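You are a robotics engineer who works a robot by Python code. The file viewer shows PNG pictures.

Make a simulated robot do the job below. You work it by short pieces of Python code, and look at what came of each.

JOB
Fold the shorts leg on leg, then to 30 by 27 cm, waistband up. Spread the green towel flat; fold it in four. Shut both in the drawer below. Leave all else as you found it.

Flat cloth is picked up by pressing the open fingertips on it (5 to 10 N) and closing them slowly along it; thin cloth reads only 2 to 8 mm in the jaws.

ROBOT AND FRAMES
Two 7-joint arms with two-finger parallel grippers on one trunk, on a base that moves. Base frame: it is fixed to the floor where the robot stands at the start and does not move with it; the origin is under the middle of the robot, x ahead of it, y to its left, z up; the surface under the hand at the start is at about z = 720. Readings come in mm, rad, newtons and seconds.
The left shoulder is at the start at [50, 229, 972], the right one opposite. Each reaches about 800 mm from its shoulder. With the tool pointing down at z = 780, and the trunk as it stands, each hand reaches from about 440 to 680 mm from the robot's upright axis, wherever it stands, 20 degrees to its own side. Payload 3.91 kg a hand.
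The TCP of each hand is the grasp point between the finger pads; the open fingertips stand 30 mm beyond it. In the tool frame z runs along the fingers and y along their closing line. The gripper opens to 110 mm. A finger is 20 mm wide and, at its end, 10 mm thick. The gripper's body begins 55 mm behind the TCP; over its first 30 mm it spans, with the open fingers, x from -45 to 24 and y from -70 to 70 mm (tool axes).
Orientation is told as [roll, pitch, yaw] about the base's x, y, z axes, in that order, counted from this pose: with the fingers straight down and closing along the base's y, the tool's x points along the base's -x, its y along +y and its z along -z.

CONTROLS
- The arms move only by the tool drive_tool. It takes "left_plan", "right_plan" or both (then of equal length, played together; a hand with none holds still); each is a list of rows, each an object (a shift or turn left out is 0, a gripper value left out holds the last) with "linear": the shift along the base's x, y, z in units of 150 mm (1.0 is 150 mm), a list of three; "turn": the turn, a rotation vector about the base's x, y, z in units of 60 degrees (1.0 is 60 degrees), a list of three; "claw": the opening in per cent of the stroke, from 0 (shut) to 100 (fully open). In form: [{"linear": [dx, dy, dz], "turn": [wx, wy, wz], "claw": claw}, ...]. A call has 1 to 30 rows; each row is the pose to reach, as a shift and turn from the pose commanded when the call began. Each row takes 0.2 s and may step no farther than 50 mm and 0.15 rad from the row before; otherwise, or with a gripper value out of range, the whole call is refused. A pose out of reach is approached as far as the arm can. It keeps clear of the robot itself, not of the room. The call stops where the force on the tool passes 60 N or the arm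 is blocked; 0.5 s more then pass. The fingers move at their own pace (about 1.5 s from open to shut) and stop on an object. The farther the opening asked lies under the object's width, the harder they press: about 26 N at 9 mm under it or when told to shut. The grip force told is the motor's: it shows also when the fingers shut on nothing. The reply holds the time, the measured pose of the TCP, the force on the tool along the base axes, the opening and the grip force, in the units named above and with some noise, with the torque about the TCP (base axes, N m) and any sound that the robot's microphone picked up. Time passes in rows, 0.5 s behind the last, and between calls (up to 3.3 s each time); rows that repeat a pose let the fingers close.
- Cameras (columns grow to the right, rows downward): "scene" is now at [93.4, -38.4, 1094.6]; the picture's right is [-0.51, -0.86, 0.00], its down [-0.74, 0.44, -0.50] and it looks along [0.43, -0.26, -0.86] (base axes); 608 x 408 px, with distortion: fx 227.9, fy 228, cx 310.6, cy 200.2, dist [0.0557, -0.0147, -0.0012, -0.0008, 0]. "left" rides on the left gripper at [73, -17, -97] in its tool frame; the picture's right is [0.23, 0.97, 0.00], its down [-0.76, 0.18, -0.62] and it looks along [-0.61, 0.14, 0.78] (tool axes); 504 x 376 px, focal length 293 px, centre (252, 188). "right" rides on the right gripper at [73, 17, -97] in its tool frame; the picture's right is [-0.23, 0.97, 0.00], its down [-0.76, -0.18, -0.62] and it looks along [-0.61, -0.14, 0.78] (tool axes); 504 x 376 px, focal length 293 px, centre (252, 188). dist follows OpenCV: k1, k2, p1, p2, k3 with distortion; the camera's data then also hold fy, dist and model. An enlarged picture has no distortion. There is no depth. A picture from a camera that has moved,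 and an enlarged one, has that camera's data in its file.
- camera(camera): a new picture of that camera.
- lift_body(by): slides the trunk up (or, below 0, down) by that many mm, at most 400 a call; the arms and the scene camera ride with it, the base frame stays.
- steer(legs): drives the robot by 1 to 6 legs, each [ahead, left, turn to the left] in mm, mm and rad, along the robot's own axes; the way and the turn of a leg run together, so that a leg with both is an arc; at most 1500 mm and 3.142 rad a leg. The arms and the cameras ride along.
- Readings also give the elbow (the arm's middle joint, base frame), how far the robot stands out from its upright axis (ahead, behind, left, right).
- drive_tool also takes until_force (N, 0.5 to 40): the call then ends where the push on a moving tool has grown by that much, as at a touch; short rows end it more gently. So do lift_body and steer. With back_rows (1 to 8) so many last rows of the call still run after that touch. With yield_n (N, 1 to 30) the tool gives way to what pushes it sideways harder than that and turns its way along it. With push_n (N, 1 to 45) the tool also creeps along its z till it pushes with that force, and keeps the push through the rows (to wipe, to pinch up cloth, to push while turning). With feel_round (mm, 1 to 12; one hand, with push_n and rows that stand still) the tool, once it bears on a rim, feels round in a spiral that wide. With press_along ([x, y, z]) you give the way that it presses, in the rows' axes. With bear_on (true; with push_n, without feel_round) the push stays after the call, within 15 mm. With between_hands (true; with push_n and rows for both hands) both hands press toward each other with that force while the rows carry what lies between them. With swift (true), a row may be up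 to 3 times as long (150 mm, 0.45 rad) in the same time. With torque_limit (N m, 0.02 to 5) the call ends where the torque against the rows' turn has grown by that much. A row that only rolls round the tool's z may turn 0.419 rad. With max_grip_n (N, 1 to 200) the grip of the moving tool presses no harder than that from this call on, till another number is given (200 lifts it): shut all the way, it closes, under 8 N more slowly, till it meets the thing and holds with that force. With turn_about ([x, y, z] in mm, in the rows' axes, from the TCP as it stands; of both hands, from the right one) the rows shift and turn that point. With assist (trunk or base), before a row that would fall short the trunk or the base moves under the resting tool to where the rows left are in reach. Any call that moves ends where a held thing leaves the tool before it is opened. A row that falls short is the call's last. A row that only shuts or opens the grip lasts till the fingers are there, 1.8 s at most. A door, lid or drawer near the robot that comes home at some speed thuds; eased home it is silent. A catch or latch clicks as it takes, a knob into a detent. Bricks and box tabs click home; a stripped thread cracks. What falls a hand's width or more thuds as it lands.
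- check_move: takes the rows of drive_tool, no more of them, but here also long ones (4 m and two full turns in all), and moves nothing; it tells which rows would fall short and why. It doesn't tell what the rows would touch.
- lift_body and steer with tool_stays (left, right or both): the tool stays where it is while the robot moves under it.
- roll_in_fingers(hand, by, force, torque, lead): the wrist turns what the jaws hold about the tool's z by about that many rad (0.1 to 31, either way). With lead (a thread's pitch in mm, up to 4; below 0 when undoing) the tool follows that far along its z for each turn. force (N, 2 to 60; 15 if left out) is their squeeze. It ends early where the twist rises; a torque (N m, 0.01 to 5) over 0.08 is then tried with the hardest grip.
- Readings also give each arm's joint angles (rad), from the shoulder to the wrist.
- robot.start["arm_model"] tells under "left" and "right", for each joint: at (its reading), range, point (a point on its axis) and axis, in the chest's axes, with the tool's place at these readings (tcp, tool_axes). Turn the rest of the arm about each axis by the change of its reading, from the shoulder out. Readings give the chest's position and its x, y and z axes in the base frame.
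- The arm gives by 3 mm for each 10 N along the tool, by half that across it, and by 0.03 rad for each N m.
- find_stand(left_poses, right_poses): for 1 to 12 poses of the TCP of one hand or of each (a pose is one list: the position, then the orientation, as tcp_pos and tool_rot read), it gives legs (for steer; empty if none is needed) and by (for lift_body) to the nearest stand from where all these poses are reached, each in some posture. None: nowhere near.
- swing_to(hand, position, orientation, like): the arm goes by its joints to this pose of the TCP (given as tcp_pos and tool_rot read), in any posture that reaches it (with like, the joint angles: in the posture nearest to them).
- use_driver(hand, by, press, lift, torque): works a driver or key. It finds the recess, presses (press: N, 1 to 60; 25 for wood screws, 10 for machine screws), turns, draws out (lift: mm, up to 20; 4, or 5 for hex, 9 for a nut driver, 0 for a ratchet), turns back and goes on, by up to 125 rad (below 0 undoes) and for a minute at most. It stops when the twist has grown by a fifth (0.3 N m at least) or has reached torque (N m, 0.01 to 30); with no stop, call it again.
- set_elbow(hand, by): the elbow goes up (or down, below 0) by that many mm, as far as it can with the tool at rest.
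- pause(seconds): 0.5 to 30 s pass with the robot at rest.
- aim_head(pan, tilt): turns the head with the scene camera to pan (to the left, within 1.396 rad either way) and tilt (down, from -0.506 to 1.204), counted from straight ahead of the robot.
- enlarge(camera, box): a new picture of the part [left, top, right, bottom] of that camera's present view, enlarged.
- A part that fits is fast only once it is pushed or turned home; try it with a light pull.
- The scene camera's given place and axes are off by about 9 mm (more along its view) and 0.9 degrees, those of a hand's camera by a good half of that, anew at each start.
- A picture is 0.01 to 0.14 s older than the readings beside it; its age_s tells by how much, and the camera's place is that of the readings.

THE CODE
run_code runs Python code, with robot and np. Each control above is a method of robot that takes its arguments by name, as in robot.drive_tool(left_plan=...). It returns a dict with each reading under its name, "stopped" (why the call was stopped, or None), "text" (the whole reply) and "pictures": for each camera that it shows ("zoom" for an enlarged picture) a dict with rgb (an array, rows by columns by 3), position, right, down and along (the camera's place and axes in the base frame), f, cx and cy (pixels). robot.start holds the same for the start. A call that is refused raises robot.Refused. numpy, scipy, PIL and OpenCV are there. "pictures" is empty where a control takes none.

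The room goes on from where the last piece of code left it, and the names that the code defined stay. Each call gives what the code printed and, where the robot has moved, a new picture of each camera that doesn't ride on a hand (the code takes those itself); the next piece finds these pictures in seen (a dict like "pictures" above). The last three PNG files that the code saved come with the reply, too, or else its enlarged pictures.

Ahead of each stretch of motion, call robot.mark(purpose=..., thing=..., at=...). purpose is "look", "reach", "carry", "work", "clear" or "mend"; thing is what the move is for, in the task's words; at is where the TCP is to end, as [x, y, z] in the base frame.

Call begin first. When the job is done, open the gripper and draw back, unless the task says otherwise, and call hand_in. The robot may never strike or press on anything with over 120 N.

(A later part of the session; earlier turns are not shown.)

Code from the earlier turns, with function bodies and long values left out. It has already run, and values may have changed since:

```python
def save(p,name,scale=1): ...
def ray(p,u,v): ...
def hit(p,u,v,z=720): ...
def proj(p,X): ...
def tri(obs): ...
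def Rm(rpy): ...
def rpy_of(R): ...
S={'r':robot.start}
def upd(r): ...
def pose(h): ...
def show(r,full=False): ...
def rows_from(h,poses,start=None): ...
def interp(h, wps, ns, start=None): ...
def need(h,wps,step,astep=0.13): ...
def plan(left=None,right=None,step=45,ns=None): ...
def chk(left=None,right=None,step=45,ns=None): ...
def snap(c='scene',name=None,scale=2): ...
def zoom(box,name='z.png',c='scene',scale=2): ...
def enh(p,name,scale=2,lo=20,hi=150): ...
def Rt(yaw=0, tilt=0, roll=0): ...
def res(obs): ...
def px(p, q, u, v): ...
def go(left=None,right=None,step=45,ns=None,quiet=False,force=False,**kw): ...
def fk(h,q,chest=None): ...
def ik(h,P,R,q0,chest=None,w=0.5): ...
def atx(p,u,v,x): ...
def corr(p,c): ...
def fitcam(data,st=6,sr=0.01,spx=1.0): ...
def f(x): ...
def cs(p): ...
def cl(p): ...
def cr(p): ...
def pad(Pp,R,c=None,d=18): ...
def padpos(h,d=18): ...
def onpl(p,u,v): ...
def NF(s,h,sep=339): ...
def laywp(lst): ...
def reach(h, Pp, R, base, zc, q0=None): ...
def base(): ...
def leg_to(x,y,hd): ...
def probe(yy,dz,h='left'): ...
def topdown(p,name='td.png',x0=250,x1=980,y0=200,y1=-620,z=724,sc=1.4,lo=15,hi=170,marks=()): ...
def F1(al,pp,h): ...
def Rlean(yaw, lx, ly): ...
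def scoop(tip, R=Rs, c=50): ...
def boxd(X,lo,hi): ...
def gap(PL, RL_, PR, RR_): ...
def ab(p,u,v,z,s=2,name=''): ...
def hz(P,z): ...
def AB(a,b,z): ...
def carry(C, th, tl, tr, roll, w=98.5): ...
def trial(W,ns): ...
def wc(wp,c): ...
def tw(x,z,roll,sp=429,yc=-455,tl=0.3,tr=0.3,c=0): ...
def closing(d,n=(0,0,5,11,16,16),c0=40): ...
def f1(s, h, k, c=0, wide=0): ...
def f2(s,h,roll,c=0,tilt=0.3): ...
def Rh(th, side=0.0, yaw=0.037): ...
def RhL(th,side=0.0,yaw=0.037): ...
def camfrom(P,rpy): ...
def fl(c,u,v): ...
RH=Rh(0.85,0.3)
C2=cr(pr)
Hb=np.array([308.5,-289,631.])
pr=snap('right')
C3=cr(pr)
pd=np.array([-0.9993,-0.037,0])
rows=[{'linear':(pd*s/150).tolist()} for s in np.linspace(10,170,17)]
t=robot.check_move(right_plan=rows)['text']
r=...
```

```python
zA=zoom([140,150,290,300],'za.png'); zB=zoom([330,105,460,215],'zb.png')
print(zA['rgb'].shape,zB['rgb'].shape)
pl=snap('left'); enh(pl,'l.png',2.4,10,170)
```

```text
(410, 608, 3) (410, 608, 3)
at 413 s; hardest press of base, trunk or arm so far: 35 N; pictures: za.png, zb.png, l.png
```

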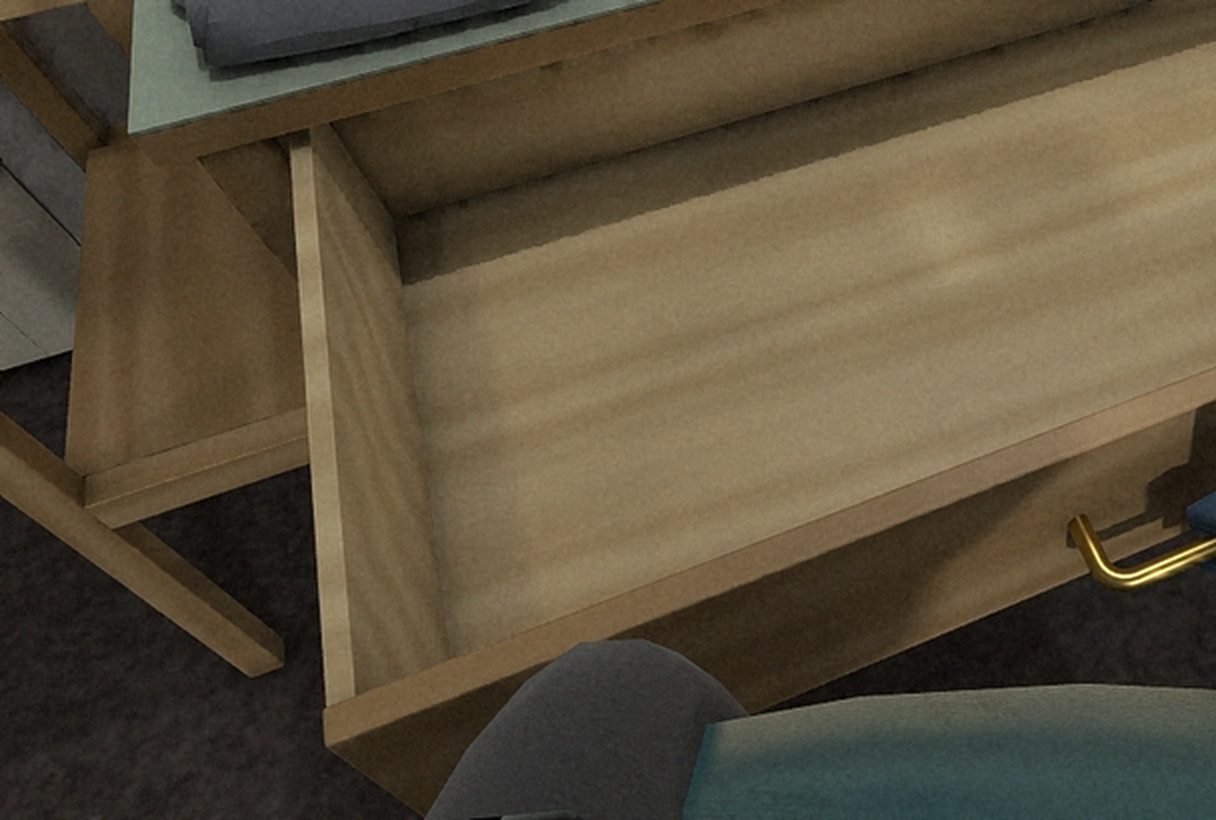

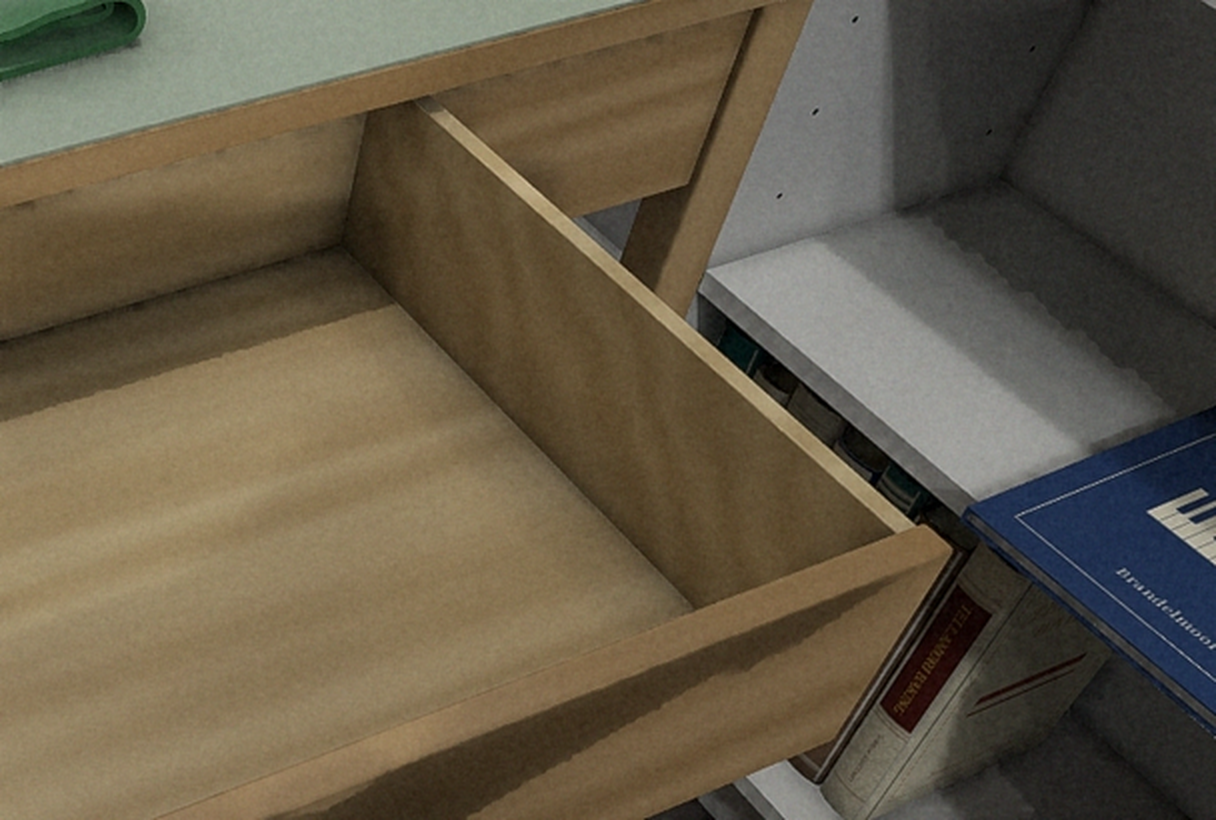

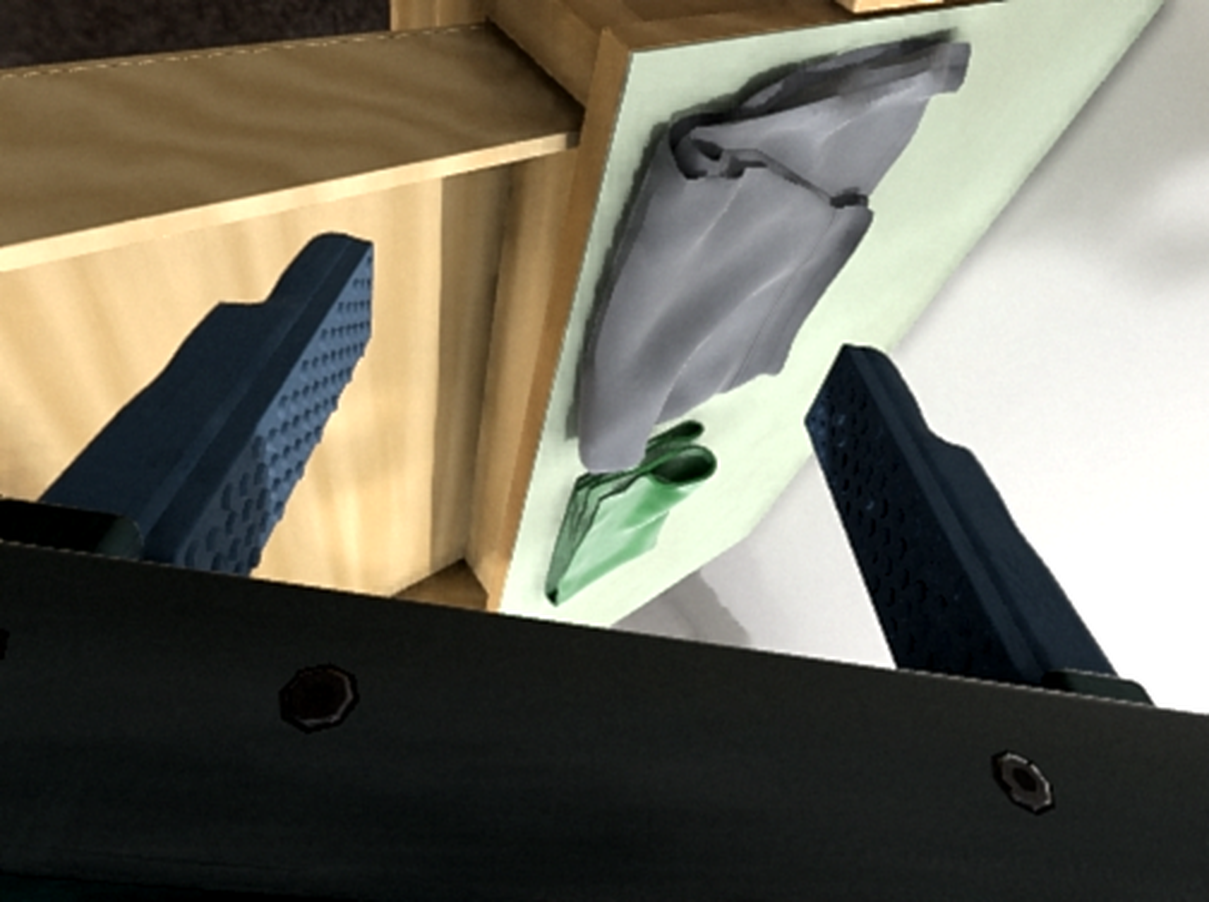

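```python
ZA=cs(zA);ZB=cs(zB);A2=cl(pl)
def atplane(p,u,v,n,P0):
    d=ray(p,u,v);o=np.array(p['position']);n=np.array(n);return o+d*((np.array(P0)-o)@n)/(d@n)
dx_=np.array([0.9993,0.037,0]); dy_=np.array([-0.037,0.9993,0])
P0=np.array([-8.5,-237.5,630])
print('post',atplane(ZA,1078/2,523/2,dx_,P0).round(1))
for p_,u,v,n in ((ZA,326,746,'front top left'),(ZB,951,549,'front top right'),(ZB,833,742,'front bottom right'),(ZA,1080,578,'front bottom mid')):
    print(n,atplane(p_,u/2,v/2,dx_,P0).round(1))
print('floor back right',res([(ZB,341/2,245/2),(A2,465/2.4,560/2.4)]))
print('table corner',res([(ZA,129/2,135/2),(A2,632/2.4,52/2.4)]),hit(ZA,129/2,135/2,719.3).round(1),hit(A2,632/2.4,52/2.4,719.3).round(1))
for zt in (685,):
    for p_,u,v,n in ((ZA,324,710,'panel inner left'),(ZB,922,524,'panel inner right'),(ZA,355,695,'left wall inner front'),(ZA,311,145,'left wall inner back'),(ZB,897,533,'right wall inner front'),(ZB,425,110,'right wall inner back')):
        print(n,hit(p_,u/2,v/2,zt).round(1))
for zf in (575,585,595):
    print(zf,[hit(p_,u/2,v/2,zf).round(0) for p_,u,v in ((ZA,396,218),(ZA,446,655),(ZB,341,245),(ZB,696,607))])
```

```text
post [  -8.4 -239.8  633.5]
front top left [-19.   45.8 687.6]
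front top right [   6.4 -639.6  700.7]
front bottom right [   6.5 -642.4  587.5]
front bottom mid [  -8.4 -239.9  578.6]
floor back right (array([ 386.1, -629.2,  582.2]), [array([-0.1, -1.9]), array([-0.5, -0.2])])
table corner (array([306.2, 116.5, 717.1]), [array([-0.2, -1.1]), array([-0.8, -0.5])]) [301.6 114.8 719.3] [305.3 117.2 719.3]
panel inner left [ -3.5  47.5 685. ]
panel inner right [  30.6 -656.3  685. ]
left wall inner front [ -1.8  37.1 685. ]
left wall inner back [306.8  51.9 685. ]
right wall inner front [  30.2 -644.2  685. ]
right wall inner back [ 342.7 -630.5  685. ]
575 [array([361.,  55., 575.]), array([ 66.,  44., 575.]), array([ 391., -634.,  575.]), array([  98., -648.,  575.])]
585 [array([350.,  51., 585.]), array([ 60.,  41., 585.]), array([ 380., -625.,  585.]), array([  91., -639.,  585.])]
595 [array([339.,  47., 595.]), array([ 55.,  37., 595.]), array([ 368., -617.,  595.]), array([  85., -630.,  595.])]
at 413 s; hardest press of base, trunk or arm so far: 35 N; pictures: none, as the robot has not moved
```

```python
P,R=pose('right')
def upper(X,R,c,sgn):
    # waypoint with the far (upper) fingertip's inner corner at X; sgn=+1 for the left hand, -1 for the right
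    return pad(np.array(X,float)-sgn*R[:,1]*c*1.1/2,R,c,30)
RL1=RhL(0.8,0.15); RR1=Rh(0.8,0.15); print(RL1[:,1].round(2),RR1[:,1].round(2))
UL=np.array([372,25,733.]); UR=np.array([384,-150,734.])
back=[(P,R,26),(P-R[:,2]*30+[0,-5,8],R,26),pad([-10,-300,740],Rh(0.6,0.3),60,30),upper(UR+[-70,0,90],RR1,78,-1),upper(UR+[-25,0,25],RR1,78,-1)]
lw=[(None,None,78),(None,None,78),(None,None,78),upper(UL+[-70,0,90],RL1,78,1),upper(UL+[-25,0,25],RL1,78,1)]
chk(left=lw,right=back,ns=[2,2,4,9,2])
def two(x,z,yc,th,c=0,sp=175.3,side=0.15):
    C=np.array([x,yc,z],float)
    return pad(C+dy_*sp/2,RhL(th,side),c,30),pad(C-dy_*sp/2,Rh(th,side),c,30)
for x,z,yc,th in ((308,727,-62,0.8),(290,975,-120,0.7),(300,832,-155,0.3),(60,608,-164,-0.25)):
    a,b=two(x,z,yc,th); bs=tuple(base())
    print(reach('left',a[0]+a[1][:,2]*18,a[1],bs,985,q0=S['r']['left_joint angles']),reach('right',b[0]+b[1][:,2]*18,b[1],bs,985),gap(a[0],a[1],b[0],b[1])[0].min())
```

```text
[0.7  0.03 0.72] [-0.7  -0.03 -0.72]
right hand would fall short: row 4, 5, 6, 7, 8, 9, 10, 11, 12 (row 4: joint 4 at its end (1 is at the shoulder); short by 5.0 mm and 0.0 rad; another posture of the arm reaches the last pose; with assist the robot looks for a place from which the rows are in reach)
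(np.float64(0.0), array([ 1.25,  0.64, -1.44,  1.53,  0.69, -0.93, -0.48])) (np.float64(0.0), array([ 1.59,  0.28, -1.96,  1.35,  0.83, -0.78, -0.12])) 225.0
(np.float64(0.0), array([ 1.79,  0.46, -1.39,  1.42,  1.23, -1.36, -0.62])) (np.float64(0.0), array([ 1.84,  0.45, -1.48,  1.38,  1.32, -1.27, -0.68])) 225.0
(np.float64(0.0), array([ 1.6 ,  0.22, -1.42,  0.98,  1.4 , -1.4 , -0.8 ])) (np.float64(0.0), array([ 1.6 ,  0.36, -1.43,  1.02,  1.47, -1.38, -0.96])) 225.0
(np.float64(0.0), array([ 1.19,  0.43, -1.57,  1.52,  1.52, -1.37, -0.46])) (np.float64(0.0), array([ 1.2 ,  0.61, -1.58,  1.57,  1.56, -1.38, -0.65])) 225.0
at 413 s; hardest press of base, trunk or arm so far: 35 N; pictures: scene
```

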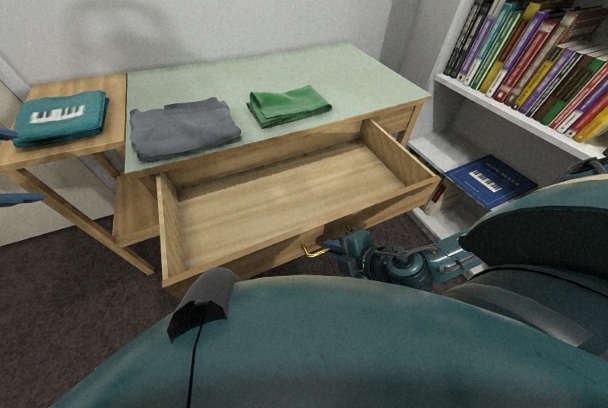

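```python
Hn=P+R[:,2]*15; print(Hn)
back=[(P,R,26),pad(Hn+[-9,-3,12],Rh(0.6,0.25),26,30),pad(Hn+[-12,0,100],Rh(0.25,0.15),30,30),pad([120,-240,800],Rh(0.5,0.15),78,30),upper(UR+[-40,0,50],RR1,78,-1),upper(UR+[-14,0,20],RR1,78,-1)]
lw=[(None,None,78),(None,None,78),(None,None,78),pad([210,90,830],RhL(0.75,0.2),78,30),upper(UL+[-40,0,50],RL1,78,1),upper(UL+[-14,0,20],RL1,78,1)]
ns=[2,3,4,5,7,2]
t=chk(left=lw,right=back,ns=ns)['text']
if 'every row' in t:
    robot.mark(purpose='reach',thing='folded shorts (fold edge)',at=back[-1][0].round().tolist())
    r=go(left=lw,right=back,ns=ns)
    pl=snap('left'); enh(pl,'l.png',2.4,10,170)
    pr=snap('right'); enh(pr,'r.png',2.4,10,170)
    z1=zoom([110,70,270,190],'z1.png'); enh(z1,'z1.png',2,5,150)
```

```text
[ -40.64399726 -302.64844272  632.60381014]
right hand would fall short: row 5, 6, 7, 8, 9, 10, 11, 12, 13 (row 5: joint 4 at its end (1 is at the shoulder); short by 13.0 mm and 0.105 rad; another posture of the arm reaches the last pose; with assist the robot looks for a place from which the rows are in reach)
at 413 s; hardest press of base, trunk or arm so far: 35 N; pictures: scene
```

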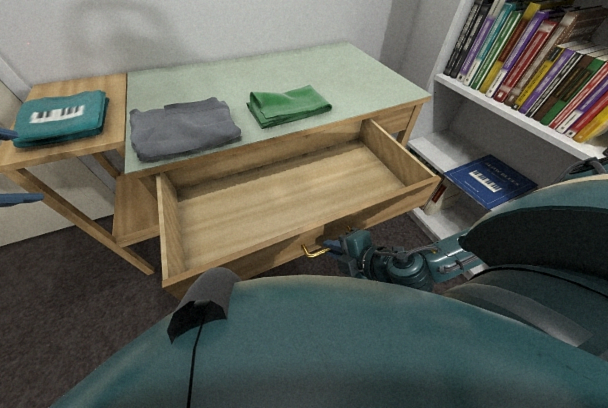

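```python
back=[(P,R,26),pad(Hn+[2,-2,0],Rh(0.6,-0.1),26,27),pad(Hn+[-8,0,18],Rh(0.35,-0.3),26,30),pad(Hn+[-12,0,95],Rh(0.05,-0.3),26,30),pad([120,-240,800],Rh(0.4,0.0),78,30),upper(UR+[-40,0,50],RR1,78,-1),upper(UR+[-14,0,20],RR1,78,-1)]
lw=[(None,None,78)]*4+[pad([210,90,830],RhL(0.75,0.2),78,30),upper(UL+[-40,0,50],RL1,78,1),upper(UL+[-14,0,20],RL1,78,1)]
ns=[2,4,3,3,5,7,2]
t=chk(left=lw,right=back,ns=ns)['text']
if 'every row' in t:
    robot.mark(purpose='reach',thing='folded shorts (fold edge)',at=back[-1][0].round().tolist())
    r=go(left=lw,right=back,ns=ns)
    pl=snap('left'); enh(pl,'l.png',2.4,10,170)
    pr=snap('right'); enh(pr,'r.png',2.4,10,170)
    z1=zoom([110,70,270,190],'z1.png'); enh(z1,'z1.png',2,5,150)
```

```text
every row is in reach
t 418.9 stopped: None
  left [306.8  28.4 742.6] [ 0.806 -0.103 -1.642] F [0.1, 0.7, 0.1] open 87.6 g 0.1 elb [-50. 253. 909.]
  right [ 318.9 -156.4  743.1] [-0.803 -0.105  1.712] F [0.0, 1.5, 0.3] open 85.8 g 0.1 elb [  -8. -416.  913.]
  base [-353.8, -129.0, 0.008] chest [-356.5, -130.3, 985.1]
  > left joints allow a turn about the tool's z of: [3.142, -4.712]
  > right joints allow a turn about the tool's z of: [4.363, -3.142]
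  > hardest press of base, trunk or arm so far: 35 N
  > stops so far: 3
at 419 s; hardest press of base, trunk or arm so far: 35 N; pictures: scene, l.png, r.png, z1.png
```

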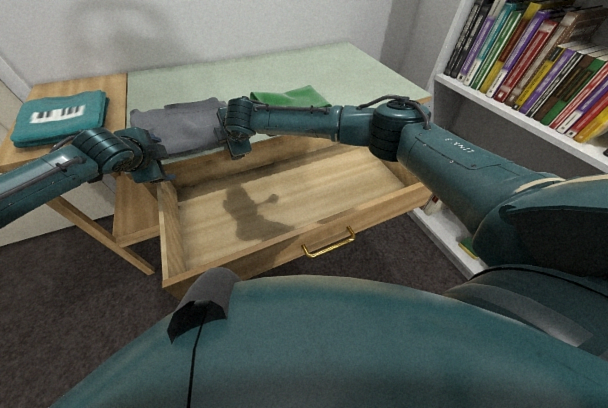

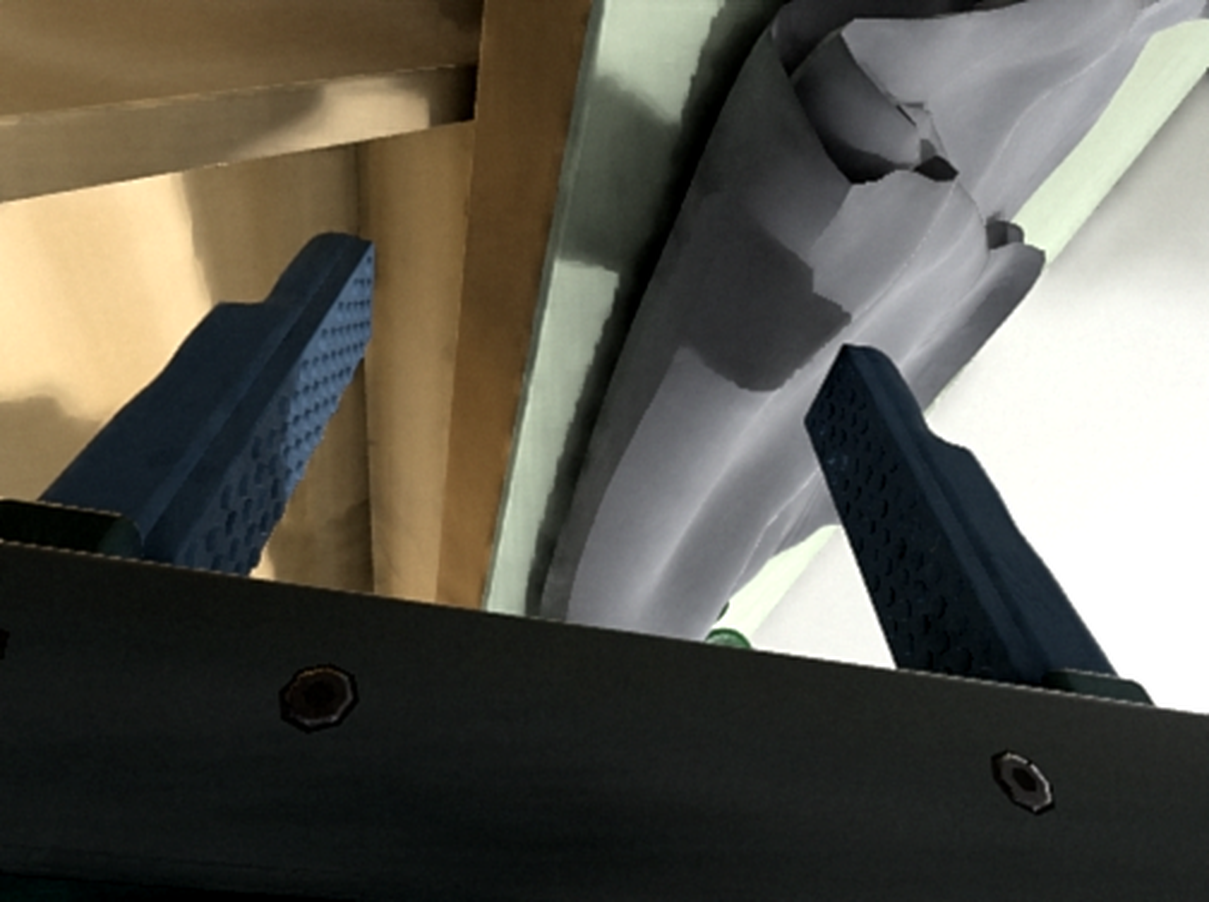

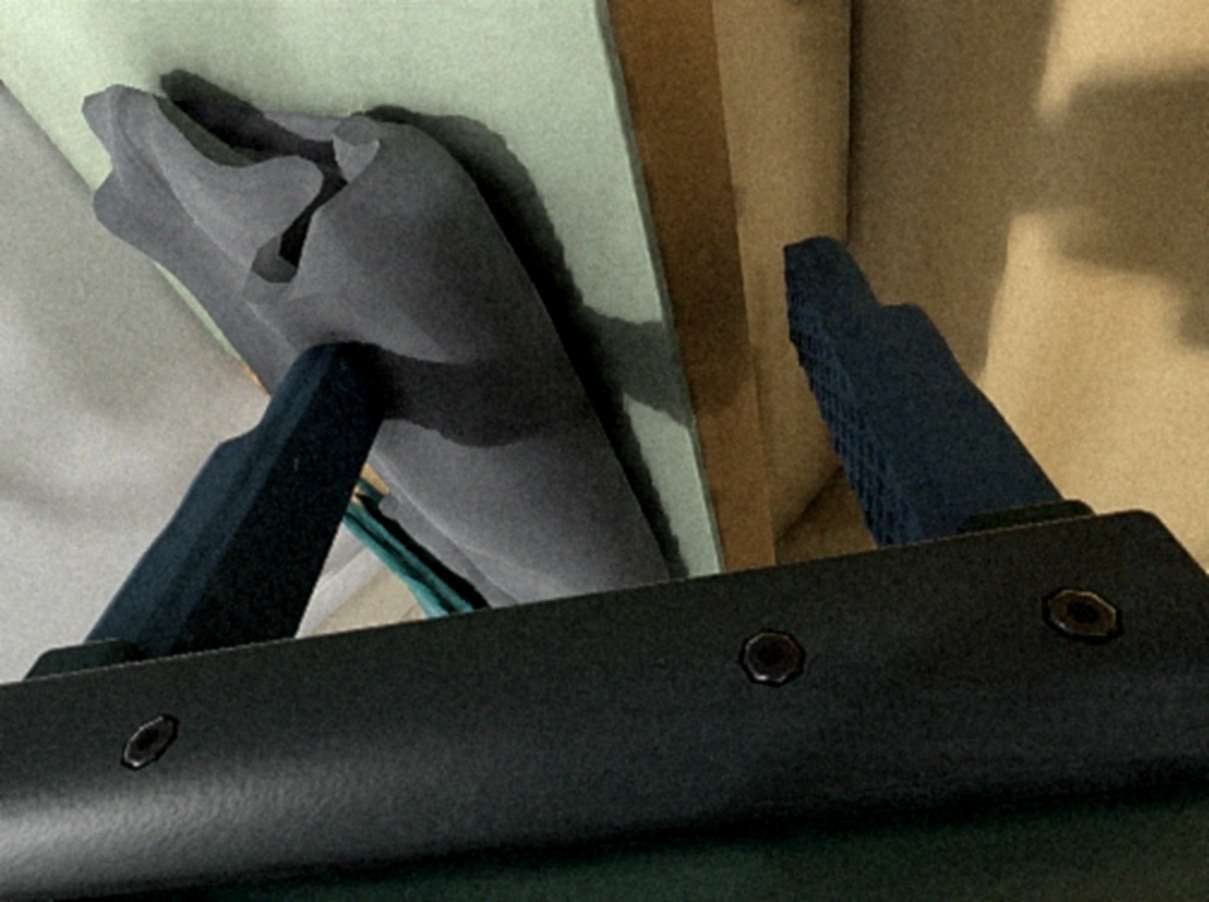

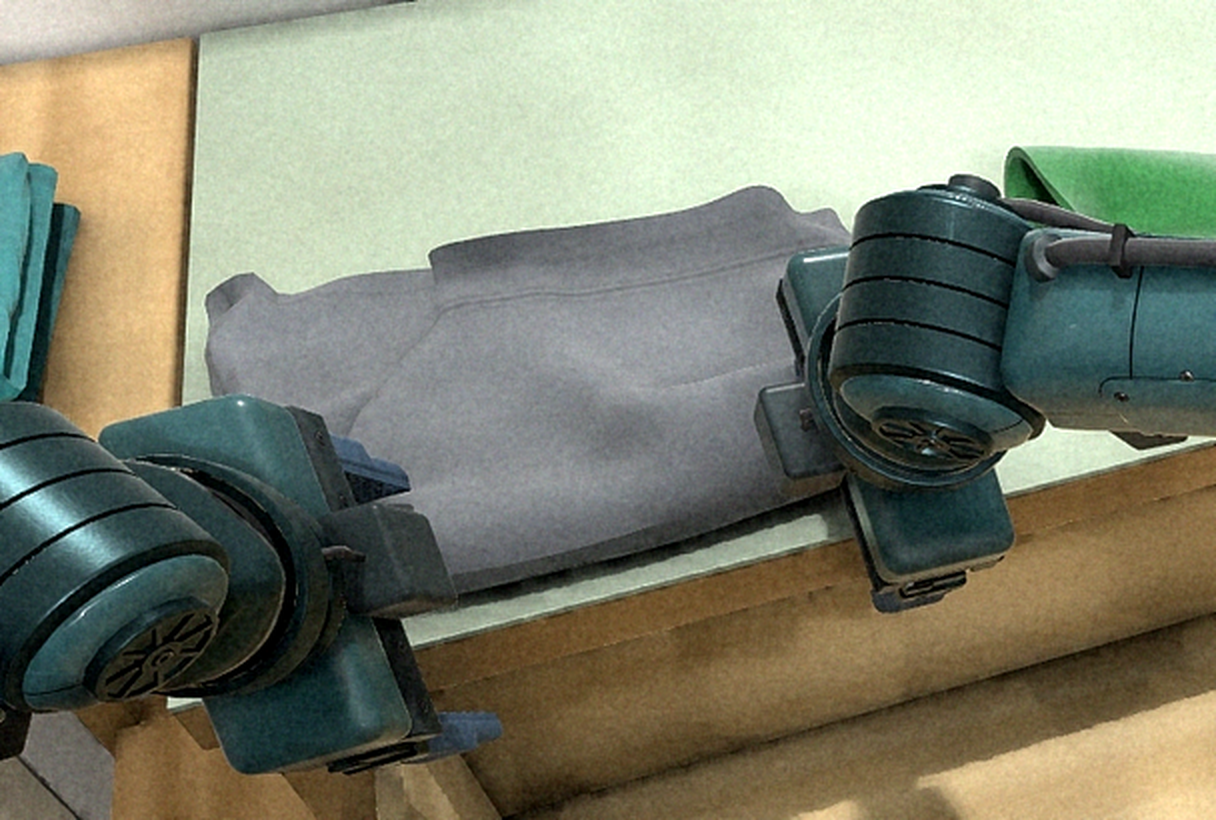

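```python
A2=cl(pl);C2=cr(pr);B0=cs(z1)
for u,v in ((607,0),(555,260),(492,590)): print('L edge',hit(A2,u/2.4,v/2.4,719.3).round(1))
for u,v in ((594,0),(660,320),(716,565)): print('R edge',hit(C2,u/2.4,v/2.4,719.3).round(1))
for u,v in ((765,40),(690,190),(610,380)): print('L fold',hit(A2,u/2.4,v/2.4,732).round(1))
for u,v in ((470,190),(550,315),(640,510)): print('R fold',hit(C2,u/2.4,v/2.4,732).round(1))
for u,v in ((0,200),(472,121)): print('wall',hit(A2,u/2.4,v/2.4,690).round(1))
print(A2['position'],C2['position'])
```

```text
L edge [309.6  82.3 719.3]
L edge [311.   46.3 719.3]
L edge [316.1 -54.3 719.3]
R edge [ 318.3 -210.7  719.3]
R edge [ 316.9 -162.8  719.3]
R edge [312.8 -87.6 719.3]
L fold [325.5  82.6 732. ]
L fold [320.9  63.2 732. ]
L fold [317.3  28.8 732. ]
R fold [ 339.5 -188.1  732. ]
R fold [ 329.1 -168.1  732. ]
R fold [ 319.5 -120.2  732. ]
wall [250.3  50.8 690. ]
wall [315.8  53.9 690. ]
[238.69521427 104.3044737  784.05732523] [ 248.64410972 -238.01962405  783.10162904]
at 419 s; hardest press of base, trunk or arm so far: 35 N; pictures: none, as the robot has not moved
```

```python
UL=np.array([368,25,733.]); UR=np.array([375,-150,733.])
r=go(left=[upper(UL,RL1,78,1)],right=[upper(UR,RR1,78,-1)],ns=[2])
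robot.mark(purpose='work',thing='folded shorts (slide to the table edge)',at=(pose('right')[0]+pd*50).round().tolist())
rows=[{'linear':(pd*s/150).tolist()} for s in (0,0,0,0,7,14,20)]
if not r['stopped']:
    r=upd(robot.drive_tool(left_plan=rows,right_plan=rows,push_n=6,press_along=[0,0,-1])); show(r)
def uptip(h):
    P,R=pose(h); return P+R[:,2]*30+(1 if h=='left' else -1)*R[:,1]*S['r'][h+'_opening']/2
print(uptip('left'),uptip('right'))
pl=snap('left'); enh(pl,'l.png',2.4,10,170)
pr=snap('right'); enh(pr,'r.png',2.4,10,170)
z1=zoom([110,70,270,190],'z1.png'); enh(z1,'z1.png',2,5,150)
```

```text
t 420.4 stopped: None
  left [317.8  27.7 722.8] [ 0.808 -0.103 -1.642] F [-0.2, 0.4, 0.6] open 87.6 g 0.2 elb [-46. 241. 900.]
  right [ 323.8 -156.2  723.2] [-0.805 -0.105  1.721] F [-0.1, 1.2, 0.8] open 86.1 g 0.1 elb [  -9. -410.  903.]
  base [-353.8, -129.0, 0.008] chest [-356.6, -130.3, 985.1]
  > left joints allow a turn about the tool's z of: [3.142, -4.712]
  > right joints allow a turn about the tool's z of: [4.363, -3.142]
  > hardest press of base, trunk or arm so far: 35 N
  > stops so far: 3
t 422.3 stopped: None
  left [298.3  26.8 718.2] [ 0.822 -0.101 -1.644] F [2.7, 0.5, 5.0] open 85.5 g 2.5 elb [-55. 254. 894.]
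  right [ 304.1 -156.7  716.2] [-0.81  -0.104  1.721] F [1.3, 1.3, 2.7] open 86.4 g 0.8 elb [ -14. -423.  896.]
  base [-353.7, -129.0, 0.008] chest [-356.9, -130.4, 985.1]
  > left joints allow a turn about the tool's z of: [3.316, -4.712]
  > right joints allow a turn about the tool's z of: [4.363, -3.316]
  > hardest press of base, trunk or arm so far: 35 N
  > stops so far: 3
[349.32117617  24.15955089 729.03651745] [ 355.19965267 -150.07978858  726.74695682]
at 424 s; hardest press of base, trunk or arm so far: 35 N; pictures: scene, l.png, r.png, z1.png
```

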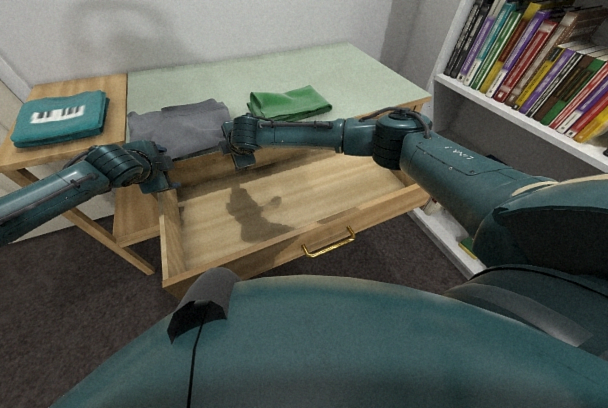

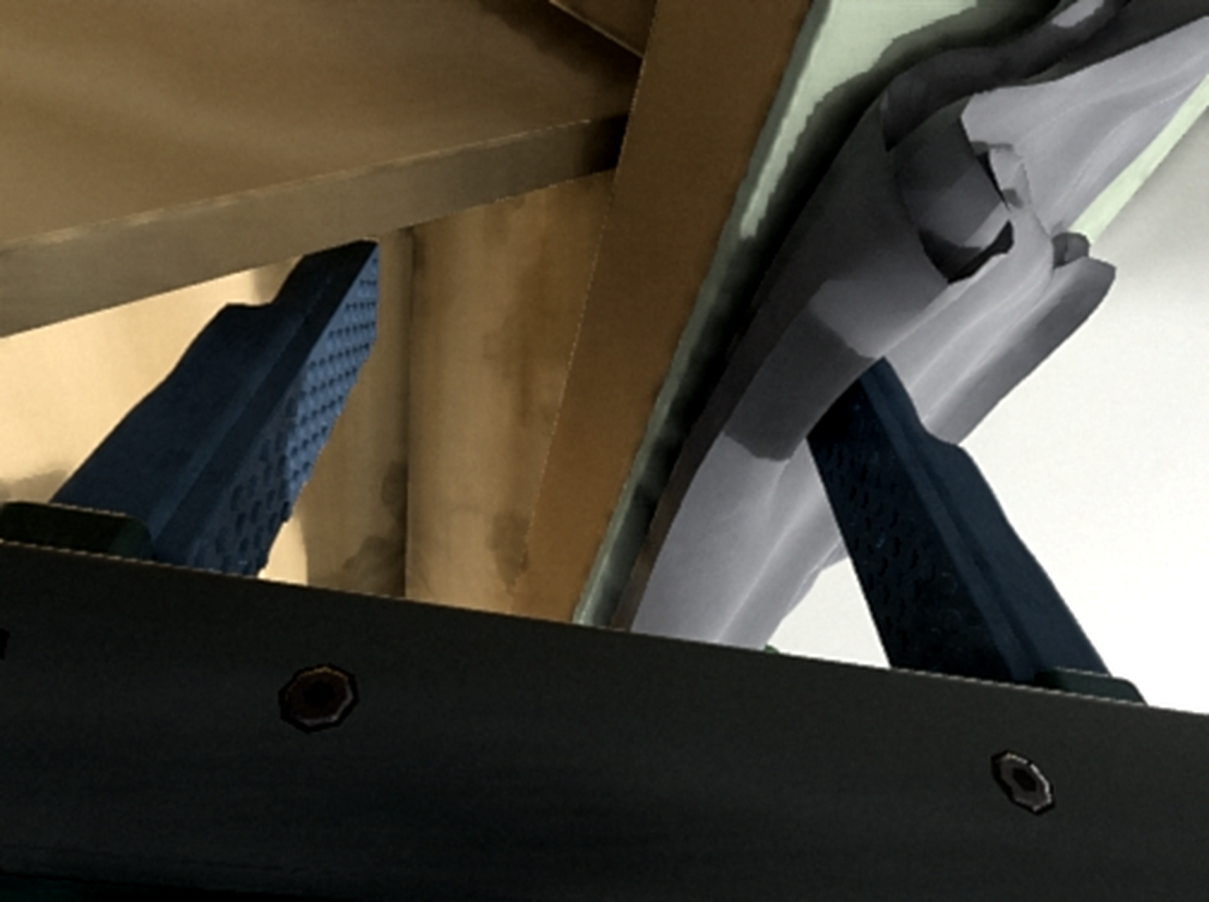

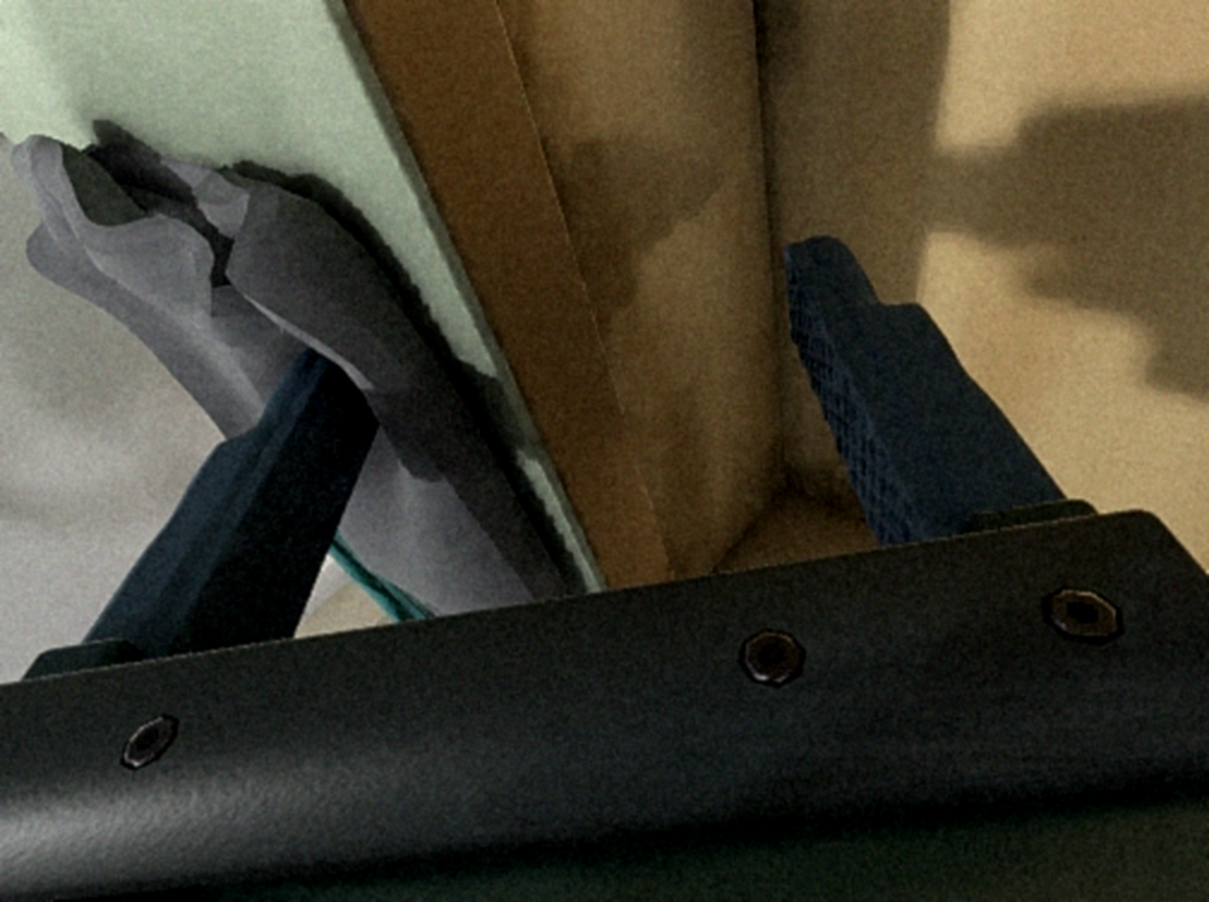

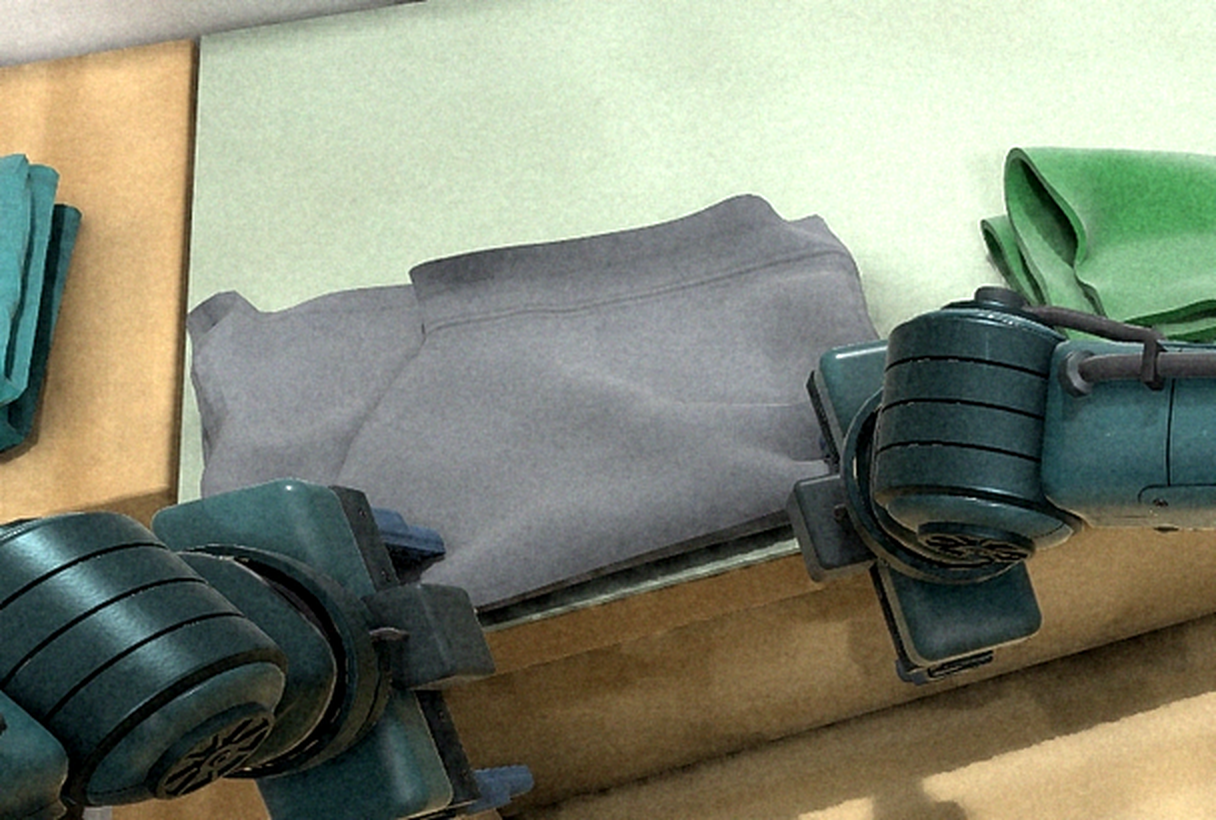

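```python
import inspect
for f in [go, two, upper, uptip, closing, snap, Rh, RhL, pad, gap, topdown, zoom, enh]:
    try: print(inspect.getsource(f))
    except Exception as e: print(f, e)
print(pose('left'), pose('right'), base())
print(uptip('left'), uptip('right'))
p=snap('scene','s0')
```

```text
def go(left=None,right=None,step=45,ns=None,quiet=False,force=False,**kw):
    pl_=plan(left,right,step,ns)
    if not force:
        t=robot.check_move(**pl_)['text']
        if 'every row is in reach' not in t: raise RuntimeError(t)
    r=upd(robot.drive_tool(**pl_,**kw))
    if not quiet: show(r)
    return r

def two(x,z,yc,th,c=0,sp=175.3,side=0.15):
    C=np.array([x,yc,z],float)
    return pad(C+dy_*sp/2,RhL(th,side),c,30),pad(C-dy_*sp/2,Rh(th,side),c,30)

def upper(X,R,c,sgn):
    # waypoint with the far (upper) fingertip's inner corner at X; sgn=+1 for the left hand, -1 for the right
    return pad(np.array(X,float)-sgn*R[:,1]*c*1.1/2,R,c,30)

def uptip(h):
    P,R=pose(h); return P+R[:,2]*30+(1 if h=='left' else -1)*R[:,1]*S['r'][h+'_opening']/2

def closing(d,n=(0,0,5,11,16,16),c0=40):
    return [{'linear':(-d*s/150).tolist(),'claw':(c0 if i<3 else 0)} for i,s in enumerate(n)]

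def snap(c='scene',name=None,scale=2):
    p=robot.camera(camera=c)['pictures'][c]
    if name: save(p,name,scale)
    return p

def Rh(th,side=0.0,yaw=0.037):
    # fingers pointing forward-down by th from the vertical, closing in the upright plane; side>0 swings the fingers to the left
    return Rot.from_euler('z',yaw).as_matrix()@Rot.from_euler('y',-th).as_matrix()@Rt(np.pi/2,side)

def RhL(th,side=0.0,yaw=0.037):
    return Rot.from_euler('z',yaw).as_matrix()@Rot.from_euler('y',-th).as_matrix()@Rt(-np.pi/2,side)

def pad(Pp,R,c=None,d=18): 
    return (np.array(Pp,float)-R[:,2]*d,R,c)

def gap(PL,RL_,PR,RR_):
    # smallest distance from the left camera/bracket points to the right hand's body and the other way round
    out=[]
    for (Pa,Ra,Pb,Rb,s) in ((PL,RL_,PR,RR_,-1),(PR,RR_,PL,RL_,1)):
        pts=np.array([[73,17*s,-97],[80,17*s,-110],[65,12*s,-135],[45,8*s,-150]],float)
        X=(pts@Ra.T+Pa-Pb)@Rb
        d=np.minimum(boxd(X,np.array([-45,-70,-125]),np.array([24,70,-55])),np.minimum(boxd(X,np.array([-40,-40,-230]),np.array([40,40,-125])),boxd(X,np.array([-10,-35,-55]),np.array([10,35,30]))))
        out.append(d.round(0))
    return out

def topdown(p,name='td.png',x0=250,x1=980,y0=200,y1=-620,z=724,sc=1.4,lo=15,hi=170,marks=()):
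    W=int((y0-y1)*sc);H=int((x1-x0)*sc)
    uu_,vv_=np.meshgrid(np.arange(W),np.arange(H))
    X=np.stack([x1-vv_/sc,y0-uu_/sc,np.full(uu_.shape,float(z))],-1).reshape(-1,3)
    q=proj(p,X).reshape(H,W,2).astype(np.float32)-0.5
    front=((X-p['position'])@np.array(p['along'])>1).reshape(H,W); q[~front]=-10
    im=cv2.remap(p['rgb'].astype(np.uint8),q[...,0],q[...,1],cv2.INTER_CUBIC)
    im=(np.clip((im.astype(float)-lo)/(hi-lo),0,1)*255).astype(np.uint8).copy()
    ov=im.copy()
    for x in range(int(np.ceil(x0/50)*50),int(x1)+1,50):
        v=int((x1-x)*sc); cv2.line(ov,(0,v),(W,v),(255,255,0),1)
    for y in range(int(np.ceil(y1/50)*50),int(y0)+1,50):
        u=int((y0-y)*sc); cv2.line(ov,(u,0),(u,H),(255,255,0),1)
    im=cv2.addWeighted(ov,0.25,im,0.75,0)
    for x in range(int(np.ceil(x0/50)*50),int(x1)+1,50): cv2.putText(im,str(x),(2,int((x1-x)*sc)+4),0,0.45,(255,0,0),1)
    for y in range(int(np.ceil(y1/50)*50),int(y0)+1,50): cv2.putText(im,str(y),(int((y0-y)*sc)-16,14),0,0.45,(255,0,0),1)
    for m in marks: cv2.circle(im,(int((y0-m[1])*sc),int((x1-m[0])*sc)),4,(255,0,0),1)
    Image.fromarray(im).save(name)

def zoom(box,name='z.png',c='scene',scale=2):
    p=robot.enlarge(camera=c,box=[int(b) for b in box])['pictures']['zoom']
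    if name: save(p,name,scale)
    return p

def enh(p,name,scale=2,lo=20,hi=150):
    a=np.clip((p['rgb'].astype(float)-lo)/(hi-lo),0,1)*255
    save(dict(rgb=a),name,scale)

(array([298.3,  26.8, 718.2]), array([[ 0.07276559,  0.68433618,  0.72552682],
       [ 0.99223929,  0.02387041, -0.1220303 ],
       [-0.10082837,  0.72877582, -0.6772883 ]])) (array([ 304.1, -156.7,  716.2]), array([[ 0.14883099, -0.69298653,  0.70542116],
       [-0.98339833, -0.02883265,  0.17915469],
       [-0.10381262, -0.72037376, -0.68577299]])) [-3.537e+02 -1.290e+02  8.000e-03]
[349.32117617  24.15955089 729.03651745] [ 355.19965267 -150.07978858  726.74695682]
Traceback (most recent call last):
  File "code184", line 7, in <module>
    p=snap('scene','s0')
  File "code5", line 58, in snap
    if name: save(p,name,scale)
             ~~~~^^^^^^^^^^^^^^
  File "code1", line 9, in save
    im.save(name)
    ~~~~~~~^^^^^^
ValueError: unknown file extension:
at 424 s; hardest press of base, trunk or arm so far: 35 N; pictures: none, as the robot has not moved
```

```python
p=snap('scene','s0.png')
topdown(cs(p),'td.png',x0=200,x1=700,y0=200,y1=-620,z=724,sc=1.4)
```

```text
at 424 s; hardest press of base, trunk or arm so far: 35 N; pictures: s0.png, td.png
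```

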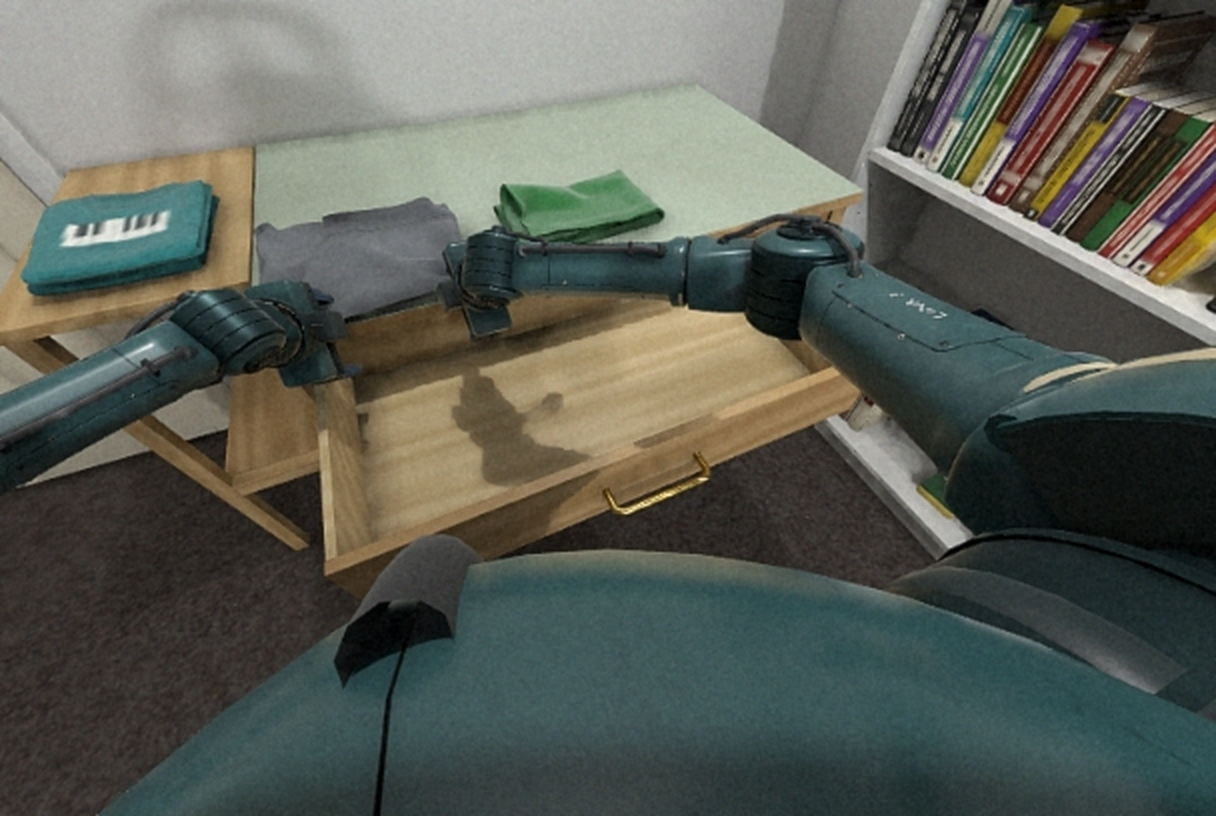

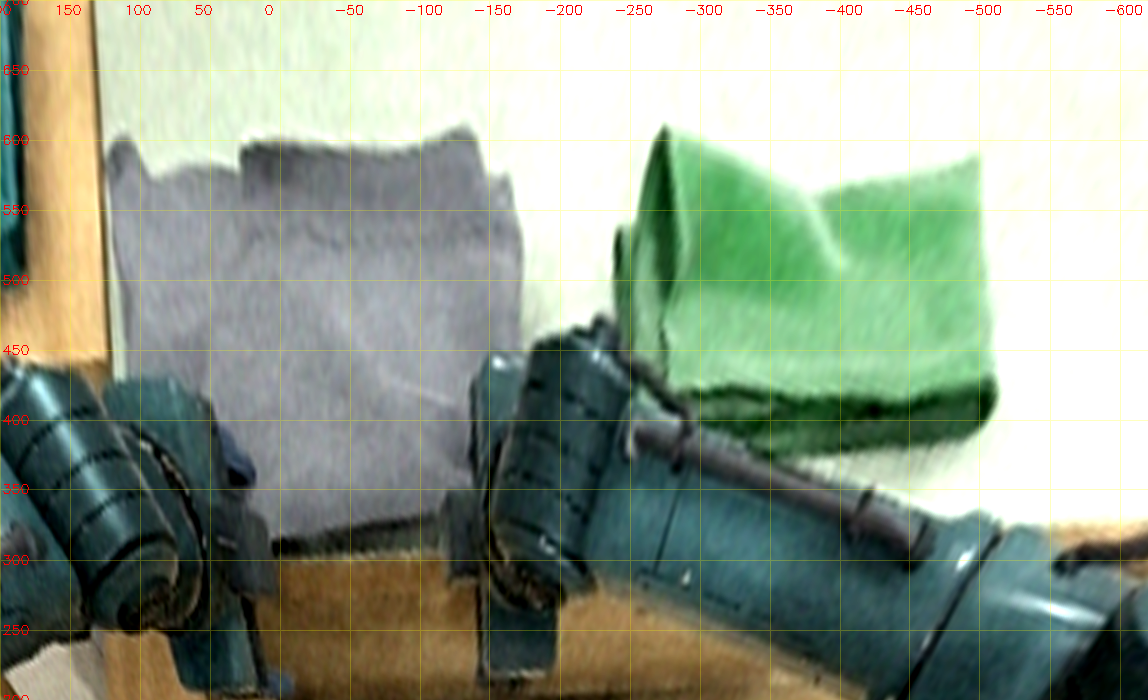

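```python
pl=snap('left'); pr=snap('right')
enh(pl,'l.png',2,10,200); enh(pr,'r.png',2,10,200)
print(S['r']['text'][:1500])
```

```text
t: 422.3
left_tcp_pos: [298.3, 26.8, 718.2]
left_tool_rot: [0.822, -0.101, -1.644]
left_contact_force: [2.7, 0.5, 5.0]
left_wrist_torque: [-0.03, -0.17, -0.08]
left_opening: 85.5
left_grasp_force: 2.5
left_joint angles: [1.22, 0.576, -1.471, 1.4, 0.651, -0.831, -0.485]
left_elbow: [-55.1, 253.8, 893.8]
right_tcp_pos: [304.1, -156.7, 716.2]
right_tool_rot: [-0.81, -0.104, 1.721]
right_contact_force: [1.3, 1.3, 2.7]
right_wrist_torque: [-0.1, -0.17, -0.16]
right_opening: 86.4
right_grasp_force: 0.8
right_joint angles: [1.271, 0.283, -1.543, 1.223, 0.642, -0.869, -0.412]
right_elbow: [-14.1, -422.9, 896.0]
left joints allow a turn about the tool's z of: [3.316, -4.712]
right joints allow a turn about the tool's z of: [4.363, -3.316]
trunk travel left (down, up): [-205.0, 298.0]
robot x, y, heading: [-353.7, -129.0, 0.008]
stands out: [720.0, 300.0, 450.0, 360.0]
chest position: [-356.9, -130.4, 985.1]
chest axes: [[1.0, 0.0098, 0.0007], [-0.0098, 1.0, 0.0001], [-0.0007, -0.0001, 1.0]]
head pan, tilt: [-0.398, 0.901]
hardest press of base, trunk or arm so far: 35 N
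stops so far: 3
at 424 s; hardest press of base, trunk or arm so far: 35 N; pictures: l.png, r.png
```

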